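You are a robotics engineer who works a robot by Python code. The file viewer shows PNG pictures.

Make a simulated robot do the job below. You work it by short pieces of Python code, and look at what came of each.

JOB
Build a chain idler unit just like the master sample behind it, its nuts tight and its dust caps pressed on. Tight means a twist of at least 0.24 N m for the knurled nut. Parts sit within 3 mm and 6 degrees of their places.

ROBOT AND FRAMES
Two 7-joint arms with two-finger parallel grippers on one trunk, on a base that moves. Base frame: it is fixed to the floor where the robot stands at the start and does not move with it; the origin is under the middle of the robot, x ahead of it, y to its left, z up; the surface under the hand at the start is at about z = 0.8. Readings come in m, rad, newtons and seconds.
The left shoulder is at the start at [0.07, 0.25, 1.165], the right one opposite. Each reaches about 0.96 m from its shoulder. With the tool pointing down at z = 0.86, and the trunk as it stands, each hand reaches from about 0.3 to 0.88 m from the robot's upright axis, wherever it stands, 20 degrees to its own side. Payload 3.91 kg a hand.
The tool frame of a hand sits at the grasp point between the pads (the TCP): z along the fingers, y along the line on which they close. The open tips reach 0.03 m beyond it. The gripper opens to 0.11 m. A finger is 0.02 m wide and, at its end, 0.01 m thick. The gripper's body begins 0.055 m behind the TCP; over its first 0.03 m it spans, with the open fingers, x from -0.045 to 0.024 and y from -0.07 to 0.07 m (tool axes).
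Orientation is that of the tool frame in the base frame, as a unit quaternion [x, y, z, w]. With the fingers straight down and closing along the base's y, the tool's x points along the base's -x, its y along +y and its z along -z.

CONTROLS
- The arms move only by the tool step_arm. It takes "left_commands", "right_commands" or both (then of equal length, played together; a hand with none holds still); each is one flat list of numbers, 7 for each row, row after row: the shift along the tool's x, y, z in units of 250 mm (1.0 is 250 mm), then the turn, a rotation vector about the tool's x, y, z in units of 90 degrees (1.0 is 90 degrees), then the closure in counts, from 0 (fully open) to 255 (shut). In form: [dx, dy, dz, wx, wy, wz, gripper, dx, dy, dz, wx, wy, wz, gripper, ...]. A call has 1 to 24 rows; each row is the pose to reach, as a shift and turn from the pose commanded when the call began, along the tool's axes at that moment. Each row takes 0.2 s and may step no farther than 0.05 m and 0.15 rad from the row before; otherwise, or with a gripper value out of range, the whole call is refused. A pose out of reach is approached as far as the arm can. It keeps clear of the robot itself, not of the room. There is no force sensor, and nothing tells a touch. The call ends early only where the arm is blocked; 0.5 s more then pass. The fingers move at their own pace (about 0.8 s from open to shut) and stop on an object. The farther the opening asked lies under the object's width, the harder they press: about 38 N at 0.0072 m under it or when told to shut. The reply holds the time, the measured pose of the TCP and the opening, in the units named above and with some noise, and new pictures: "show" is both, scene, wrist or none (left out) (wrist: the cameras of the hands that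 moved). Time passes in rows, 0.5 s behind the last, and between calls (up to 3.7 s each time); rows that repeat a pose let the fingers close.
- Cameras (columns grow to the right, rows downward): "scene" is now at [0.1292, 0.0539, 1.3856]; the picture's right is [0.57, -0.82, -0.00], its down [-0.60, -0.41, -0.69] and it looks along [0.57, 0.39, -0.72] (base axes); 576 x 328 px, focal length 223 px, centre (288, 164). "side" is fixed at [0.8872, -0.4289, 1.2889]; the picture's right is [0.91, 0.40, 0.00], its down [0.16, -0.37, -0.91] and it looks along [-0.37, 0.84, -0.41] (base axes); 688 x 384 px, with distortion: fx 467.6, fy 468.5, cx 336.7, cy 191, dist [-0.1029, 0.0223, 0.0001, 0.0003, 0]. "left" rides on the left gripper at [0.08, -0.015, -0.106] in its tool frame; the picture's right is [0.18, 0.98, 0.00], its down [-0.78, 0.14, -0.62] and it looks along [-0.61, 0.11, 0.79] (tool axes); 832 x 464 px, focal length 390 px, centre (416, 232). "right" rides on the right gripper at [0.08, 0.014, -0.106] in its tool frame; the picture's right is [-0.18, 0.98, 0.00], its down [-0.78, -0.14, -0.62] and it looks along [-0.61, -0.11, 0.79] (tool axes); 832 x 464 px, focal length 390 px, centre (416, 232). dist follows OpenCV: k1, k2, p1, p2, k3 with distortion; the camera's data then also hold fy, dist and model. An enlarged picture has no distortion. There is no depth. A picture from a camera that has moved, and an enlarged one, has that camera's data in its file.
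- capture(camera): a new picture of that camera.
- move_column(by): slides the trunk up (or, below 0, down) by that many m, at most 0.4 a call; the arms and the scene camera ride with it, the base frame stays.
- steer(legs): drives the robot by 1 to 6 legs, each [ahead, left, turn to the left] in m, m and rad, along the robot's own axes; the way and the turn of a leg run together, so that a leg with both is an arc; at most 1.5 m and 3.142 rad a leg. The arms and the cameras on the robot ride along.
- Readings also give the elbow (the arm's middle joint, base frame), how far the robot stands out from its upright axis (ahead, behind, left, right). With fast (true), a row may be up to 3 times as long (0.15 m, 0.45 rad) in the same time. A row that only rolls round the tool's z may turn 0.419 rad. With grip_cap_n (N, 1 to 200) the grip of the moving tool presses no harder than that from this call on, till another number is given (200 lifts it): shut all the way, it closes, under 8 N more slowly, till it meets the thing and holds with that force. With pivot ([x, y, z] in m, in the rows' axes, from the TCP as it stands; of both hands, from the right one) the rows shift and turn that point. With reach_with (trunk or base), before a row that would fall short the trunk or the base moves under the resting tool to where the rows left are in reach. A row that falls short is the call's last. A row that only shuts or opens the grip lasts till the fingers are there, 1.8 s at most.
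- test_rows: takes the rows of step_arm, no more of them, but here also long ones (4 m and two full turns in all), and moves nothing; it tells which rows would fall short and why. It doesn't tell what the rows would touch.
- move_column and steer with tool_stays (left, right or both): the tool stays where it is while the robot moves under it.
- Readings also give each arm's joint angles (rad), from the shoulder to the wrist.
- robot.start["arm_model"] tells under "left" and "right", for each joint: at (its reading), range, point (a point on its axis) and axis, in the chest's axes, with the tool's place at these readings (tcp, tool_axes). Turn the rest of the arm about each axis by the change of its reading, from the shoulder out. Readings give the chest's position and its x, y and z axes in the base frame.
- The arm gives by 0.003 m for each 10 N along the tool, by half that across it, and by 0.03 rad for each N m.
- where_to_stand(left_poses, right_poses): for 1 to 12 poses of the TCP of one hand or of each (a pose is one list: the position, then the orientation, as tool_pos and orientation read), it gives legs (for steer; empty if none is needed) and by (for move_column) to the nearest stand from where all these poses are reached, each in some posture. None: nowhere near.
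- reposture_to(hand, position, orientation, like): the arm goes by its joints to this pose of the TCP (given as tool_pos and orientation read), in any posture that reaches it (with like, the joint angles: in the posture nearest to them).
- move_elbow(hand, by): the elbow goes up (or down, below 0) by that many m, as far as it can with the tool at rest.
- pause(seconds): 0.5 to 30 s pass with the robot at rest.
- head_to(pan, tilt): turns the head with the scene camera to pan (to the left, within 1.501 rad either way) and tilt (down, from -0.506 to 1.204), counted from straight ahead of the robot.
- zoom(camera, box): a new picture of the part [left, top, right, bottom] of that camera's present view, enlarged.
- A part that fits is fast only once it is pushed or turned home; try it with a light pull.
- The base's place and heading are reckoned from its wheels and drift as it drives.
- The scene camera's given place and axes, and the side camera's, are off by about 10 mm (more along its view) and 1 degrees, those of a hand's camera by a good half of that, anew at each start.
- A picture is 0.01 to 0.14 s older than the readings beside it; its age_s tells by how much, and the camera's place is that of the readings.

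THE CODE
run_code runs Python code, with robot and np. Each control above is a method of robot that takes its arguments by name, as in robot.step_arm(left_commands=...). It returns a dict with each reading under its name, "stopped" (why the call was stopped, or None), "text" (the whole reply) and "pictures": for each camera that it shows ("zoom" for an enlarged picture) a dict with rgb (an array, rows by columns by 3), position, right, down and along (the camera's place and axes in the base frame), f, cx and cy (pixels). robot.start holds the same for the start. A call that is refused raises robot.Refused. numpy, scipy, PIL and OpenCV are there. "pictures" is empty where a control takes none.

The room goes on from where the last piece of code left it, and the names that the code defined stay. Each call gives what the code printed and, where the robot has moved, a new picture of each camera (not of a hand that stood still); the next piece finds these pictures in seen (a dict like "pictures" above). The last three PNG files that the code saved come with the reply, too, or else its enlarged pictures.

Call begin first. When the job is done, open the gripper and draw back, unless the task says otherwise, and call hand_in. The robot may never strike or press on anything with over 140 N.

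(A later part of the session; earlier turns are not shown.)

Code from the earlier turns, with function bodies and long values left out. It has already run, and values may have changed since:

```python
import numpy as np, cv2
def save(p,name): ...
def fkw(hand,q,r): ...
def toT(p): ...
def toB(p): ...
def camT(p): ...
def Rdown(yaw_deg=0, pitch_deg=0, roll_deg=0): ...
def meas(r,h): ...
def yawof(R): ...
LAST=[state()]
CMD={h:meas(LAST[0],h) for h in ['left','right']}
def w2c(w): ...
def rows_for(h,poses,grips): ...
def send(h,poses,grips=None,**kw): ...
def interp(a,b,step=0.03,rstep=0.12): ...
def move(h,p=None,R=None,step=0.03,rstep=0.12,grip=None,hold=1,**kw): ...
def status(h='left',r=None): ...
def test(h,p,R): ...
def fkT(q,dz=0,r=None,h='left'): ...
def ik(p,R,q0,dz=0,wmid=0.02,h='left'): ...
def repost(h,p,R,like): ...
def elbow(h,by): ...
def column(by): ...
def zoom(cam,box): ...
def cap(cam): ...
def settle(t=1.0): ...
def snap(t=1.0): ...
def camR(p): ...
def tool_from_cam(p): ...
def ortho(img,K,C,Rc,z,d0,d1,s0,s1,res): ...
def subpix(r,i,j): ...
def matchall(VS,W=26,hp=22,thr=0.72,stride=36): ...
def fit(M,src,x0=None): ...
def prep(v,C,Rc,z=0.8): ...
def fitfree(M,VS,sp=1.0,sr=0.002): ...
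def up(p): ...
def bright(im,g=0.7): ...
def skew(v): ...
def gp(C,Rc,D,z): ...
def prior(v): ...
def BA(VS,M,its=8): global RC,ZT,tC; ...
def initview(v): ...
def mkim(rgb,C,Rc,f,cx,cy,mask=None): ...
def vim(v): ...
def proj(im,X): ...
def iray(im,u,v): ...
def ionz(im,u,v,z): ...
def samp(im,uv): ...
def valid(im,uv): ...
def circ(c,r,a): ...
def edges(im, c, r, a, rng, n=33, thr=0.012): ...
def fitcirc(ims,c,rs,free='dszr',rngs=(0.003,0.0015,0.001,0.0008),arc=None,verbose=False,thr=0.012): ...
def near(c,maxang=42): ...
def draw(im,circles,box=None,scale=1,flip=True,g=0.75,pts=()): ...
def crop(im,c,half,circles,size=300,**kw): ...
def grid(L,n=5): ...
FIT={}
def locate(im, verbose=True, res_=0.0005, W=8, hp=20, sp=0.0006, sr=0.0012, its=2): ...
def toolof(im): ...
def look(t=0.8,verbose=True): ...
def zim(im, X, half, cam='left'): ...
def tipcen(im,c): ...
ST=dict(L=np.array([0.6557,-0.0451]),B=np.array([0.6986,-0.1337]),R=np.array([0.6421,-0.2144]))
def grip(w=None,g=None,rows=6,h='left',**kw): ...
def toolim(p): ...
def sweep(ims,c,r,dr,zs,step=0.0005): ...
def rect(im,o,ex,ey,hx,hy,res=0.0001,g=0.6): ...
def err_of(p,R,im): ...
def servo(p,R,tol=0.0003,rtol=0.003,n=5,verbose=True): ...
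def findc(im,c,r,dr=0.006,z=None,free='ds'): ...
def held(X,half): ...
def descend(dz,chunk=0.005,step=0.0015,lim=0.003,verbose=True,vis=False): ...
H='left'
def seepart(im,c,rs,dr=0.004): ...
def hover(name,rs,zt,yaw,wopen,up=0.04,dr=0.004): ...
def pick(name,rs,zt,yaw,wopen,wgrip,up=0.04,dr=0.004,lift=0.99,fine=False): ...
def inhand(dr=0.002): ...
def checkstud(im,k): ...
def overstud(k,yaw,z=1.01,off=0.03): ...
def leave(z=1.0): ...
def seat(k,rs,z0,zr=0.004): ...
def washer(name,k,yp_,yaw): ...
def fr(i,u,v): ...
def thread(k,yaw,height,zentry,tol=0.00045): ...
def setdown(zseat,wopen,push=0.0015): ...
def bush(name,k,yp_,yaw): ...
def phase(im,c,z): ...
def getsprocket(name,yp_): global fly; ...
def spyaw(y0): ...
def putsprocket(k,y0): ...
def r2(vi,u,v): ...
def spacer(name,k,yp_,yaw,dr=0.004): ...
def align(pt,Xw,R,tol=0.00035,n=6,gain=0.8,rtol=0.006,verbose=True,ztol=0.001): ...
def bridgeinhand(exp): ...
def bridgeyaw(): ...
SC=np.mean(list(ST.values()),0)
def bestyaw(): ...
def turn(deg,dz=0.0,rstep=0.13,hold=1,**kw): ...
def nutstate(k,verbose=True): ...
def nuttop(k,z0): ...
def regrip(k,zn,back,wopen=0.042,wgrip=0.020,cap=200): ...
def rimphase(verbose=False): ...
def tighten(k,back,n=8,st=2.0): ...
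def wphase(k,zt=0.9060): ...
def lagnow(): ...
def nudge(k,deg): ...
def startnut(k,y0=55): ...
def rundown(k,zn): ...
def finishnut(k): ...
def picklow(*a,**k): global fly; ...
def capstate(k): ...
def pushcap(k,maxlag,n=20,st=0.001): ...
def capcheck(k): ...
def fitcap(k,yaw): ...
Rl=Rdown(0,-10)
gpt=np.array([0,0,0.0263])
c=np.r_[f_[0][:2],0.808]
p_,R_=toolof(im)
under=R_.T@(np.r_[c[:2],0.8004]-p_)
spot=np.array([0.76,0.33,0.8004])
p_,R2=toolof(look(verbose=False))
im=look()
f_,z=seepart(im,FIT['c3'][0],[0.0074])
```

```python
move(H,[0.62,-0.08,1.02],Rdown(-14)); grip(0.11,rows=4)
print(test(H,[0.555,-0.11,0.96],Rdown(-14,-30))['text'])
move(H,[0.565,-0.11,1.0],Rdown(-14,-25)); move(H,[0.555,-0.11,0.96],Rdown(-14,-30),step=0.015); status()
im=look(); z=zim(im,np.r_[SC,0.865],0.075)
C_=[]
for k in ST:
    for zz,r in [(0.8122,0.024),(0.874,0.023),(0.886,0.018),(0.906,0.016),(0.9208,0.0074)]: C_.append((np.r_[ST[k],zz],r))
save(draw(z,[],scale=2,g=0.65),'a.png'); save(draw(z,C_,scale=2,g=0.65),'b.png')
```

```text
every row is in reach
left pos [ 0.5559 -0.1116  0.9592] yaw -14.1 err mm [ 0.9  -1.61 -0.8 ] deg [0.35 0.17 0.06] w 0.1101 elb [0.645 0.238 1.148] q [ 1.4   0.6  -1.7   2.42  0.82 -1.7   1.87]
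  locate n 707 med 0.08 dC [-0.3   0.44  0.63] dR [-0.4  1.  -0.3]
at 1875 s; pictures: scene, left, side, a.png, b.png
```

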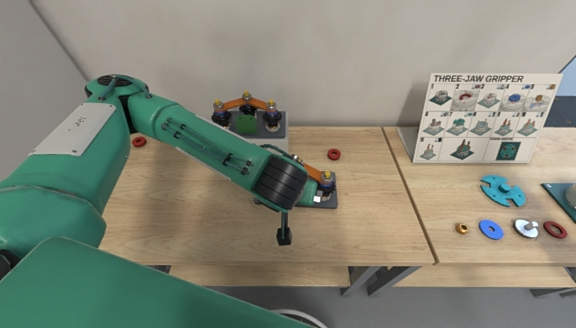

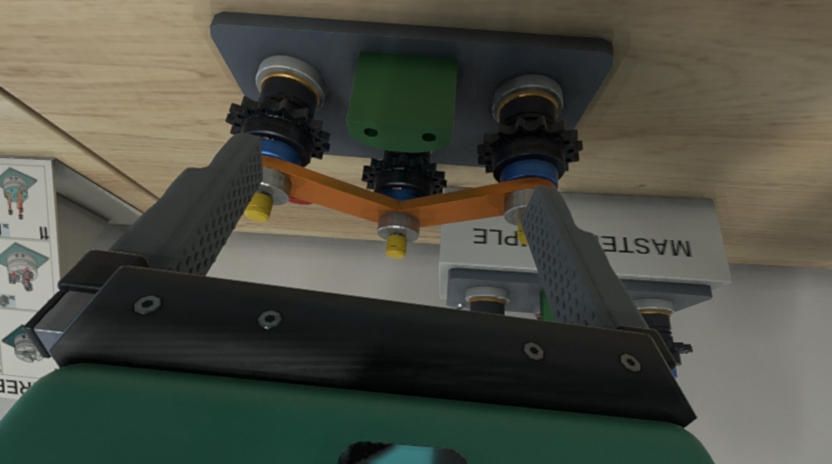

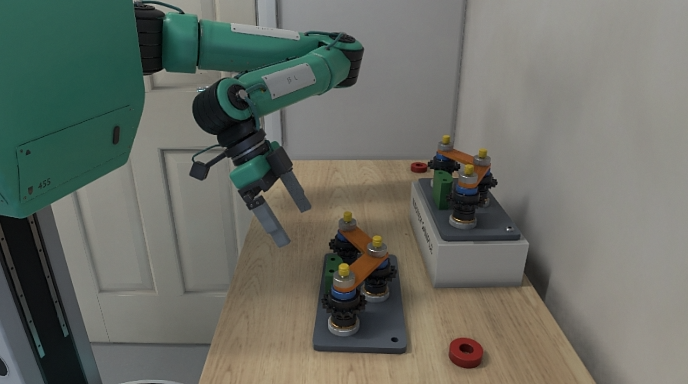

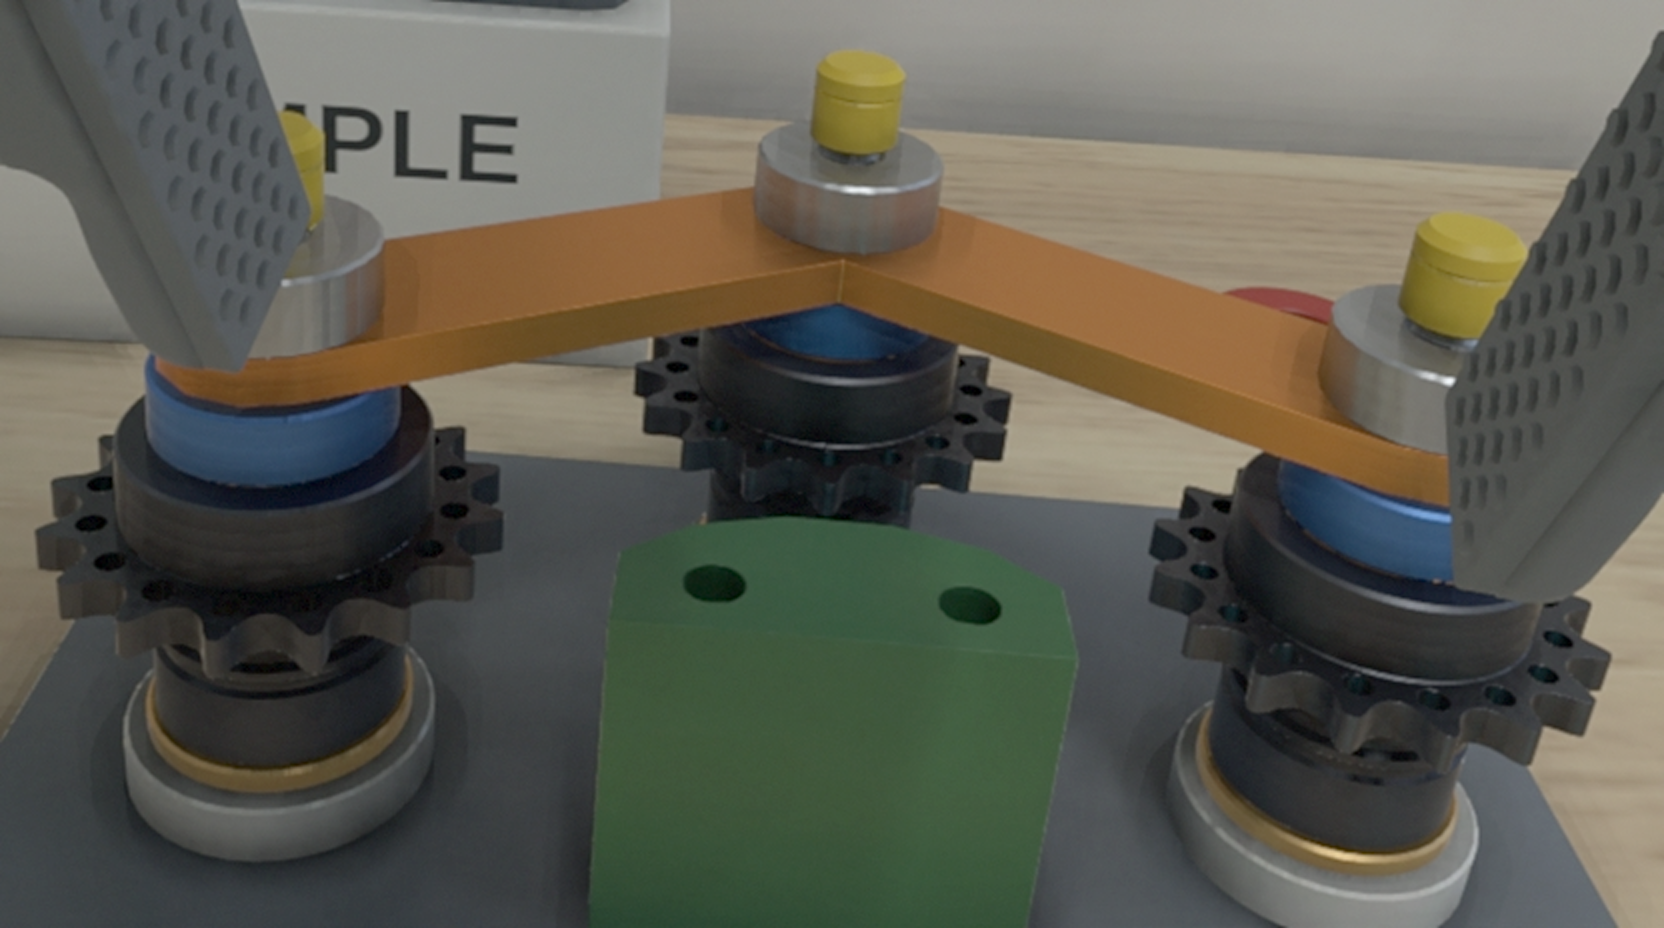

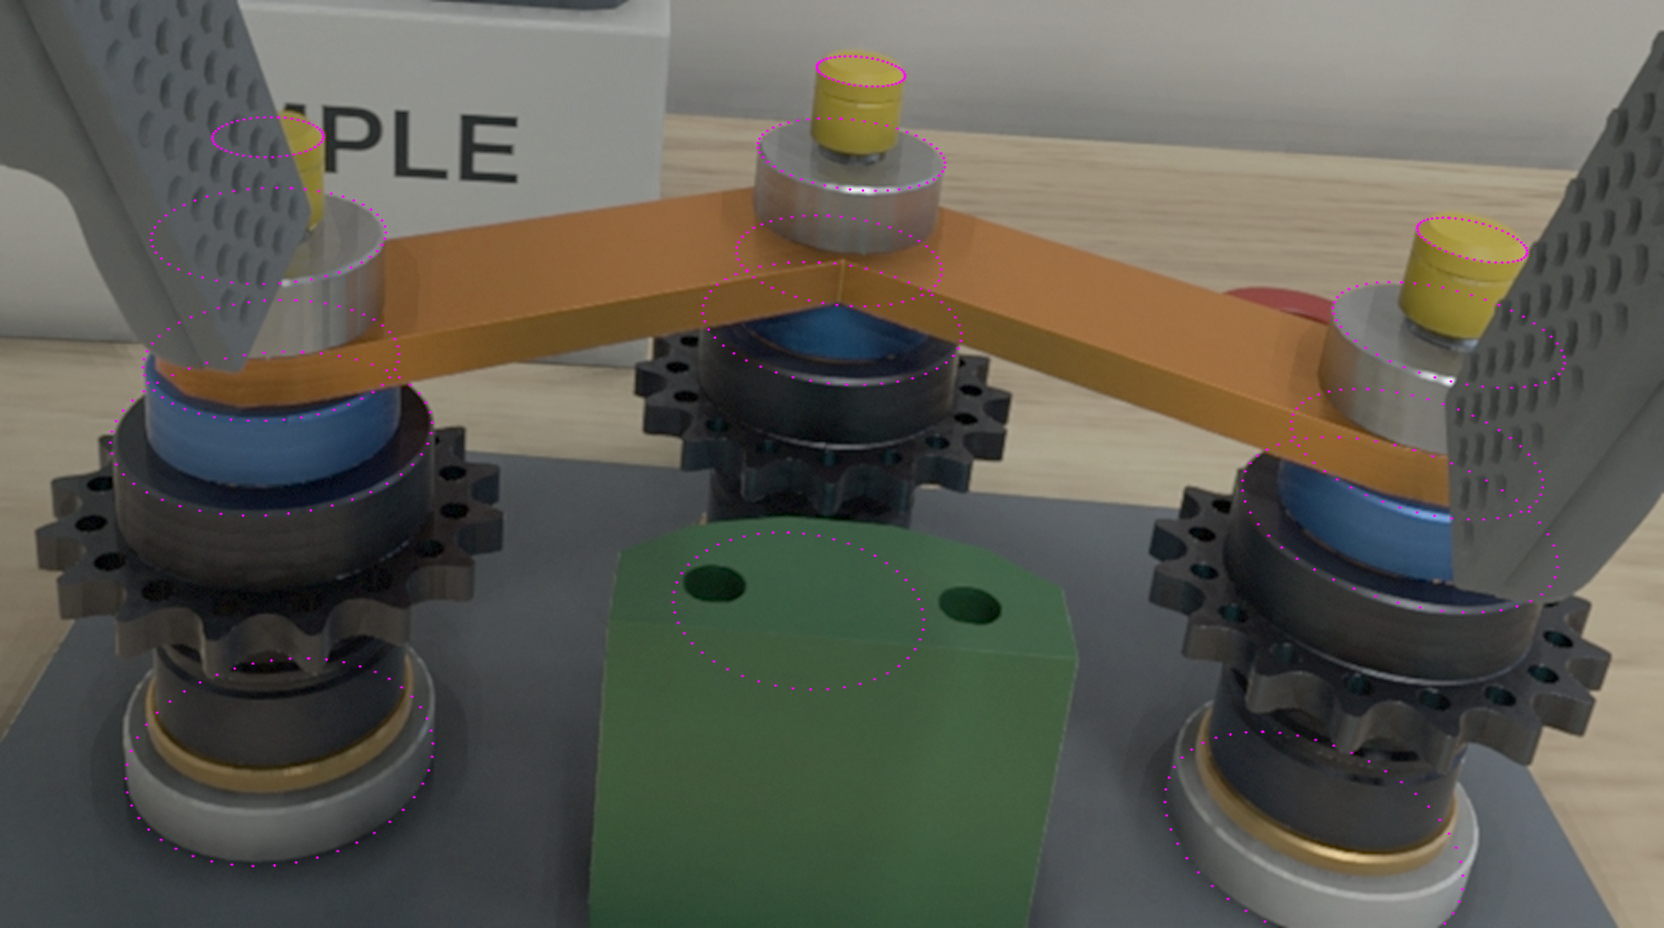

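```python
H='left'
for p,R in [([0.565,-0.11,1.03],Rdown(-14,-20))]:
    print(test(H,p,R)['text'][:400])
move(H,[0.565,-0.11,1.03],Rdown(-14,-20))
print(test(H,[0.60,-0.10,1.08],Rdown(-14))['text'][:400])
status()
```

```text
every row is in reach
every row is in reach
left pos [ 0.5657 -0.1099  1.0303] yaw -14.1 err mm [0.71 0.09 0.3 ] deg [ 0.33 -0.14  0.05] w 0.1101 elb [0.646 0.249 1.194] q [ 1.52  0.63 -1.52  2.36  1.22 -1.69  1.75]
at 1877 s; pictures: scene, left, side
```

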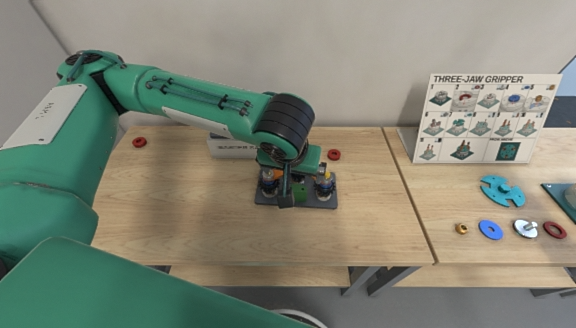

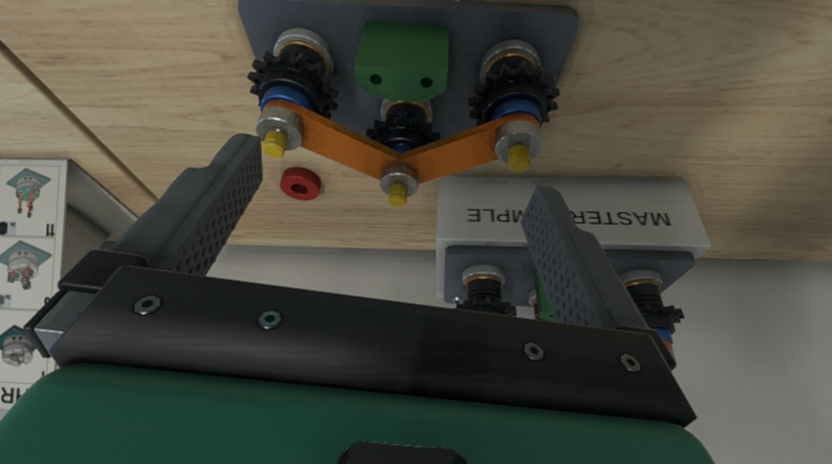

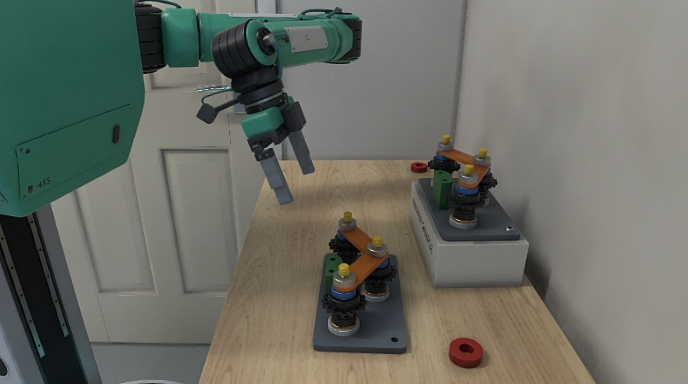

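```python
move(H,[0.60,-0.10,1.08],Rdown(-14))
t=test(H,[0.62,0.20,1.10],Rdown(-14))['text']; print(t[:400])
if t.startswith('every row'):
    move(H,[0.62,0.20,1.10],Rdown(-14))
status()
z=robot.zoom(camera='side',box=[290,110,560,370])
z2=robot.zoom(camera='scene',box=[190,70,370,230])
```

```text
every row is in reach
left pos [0.6201 0.1999 1.1029] yaw -14.3 err mm [ 0.07 -0.11  2.9 ] deg [ 0.11 -0.04 -0.3 ] w 0.1101 elb [0.423 0.506 1.213] q [ 1.52  1.5  -1.25  2.23  1.73 -1.78  0.8 ]
at 1880 s; pictures: scene, left, side, 4700_zoom.png, 4701_zoom.png
```

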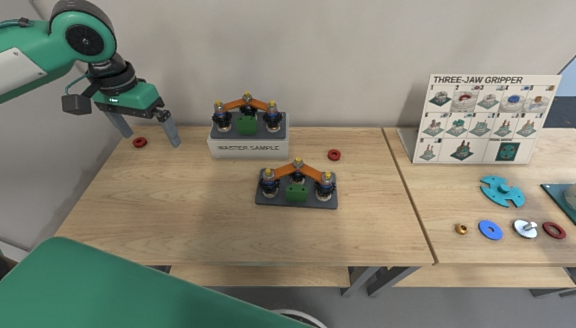

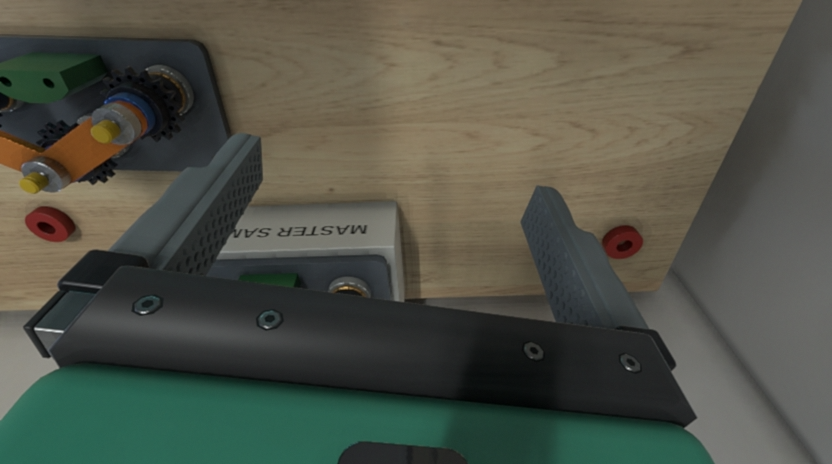

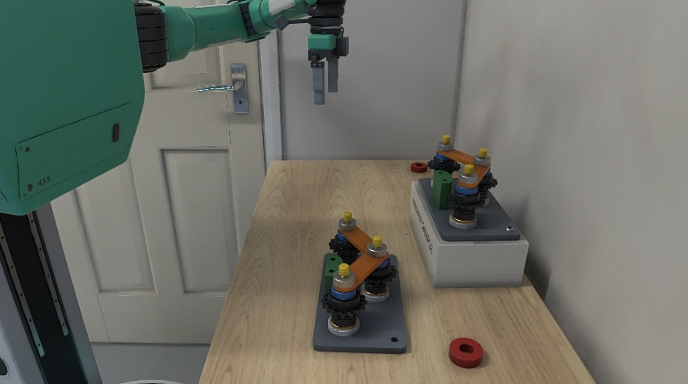

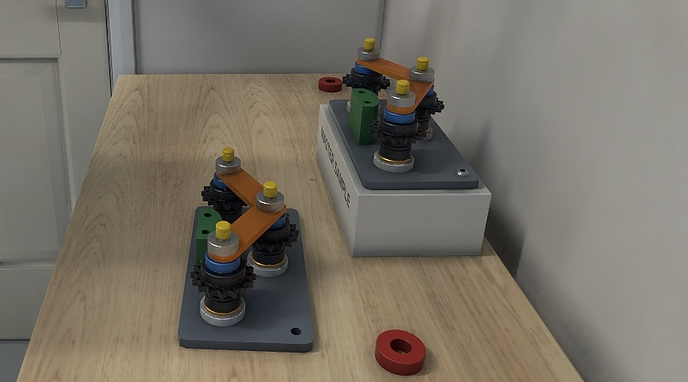

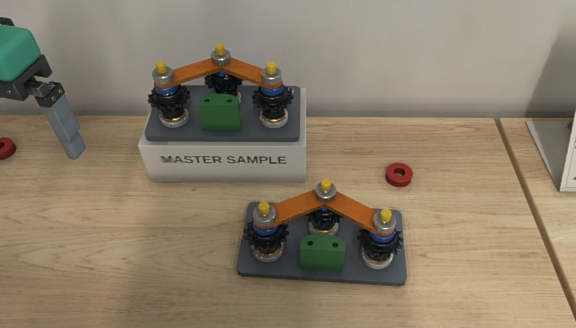

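Request:
hand_in()

```text
Handed in.
```

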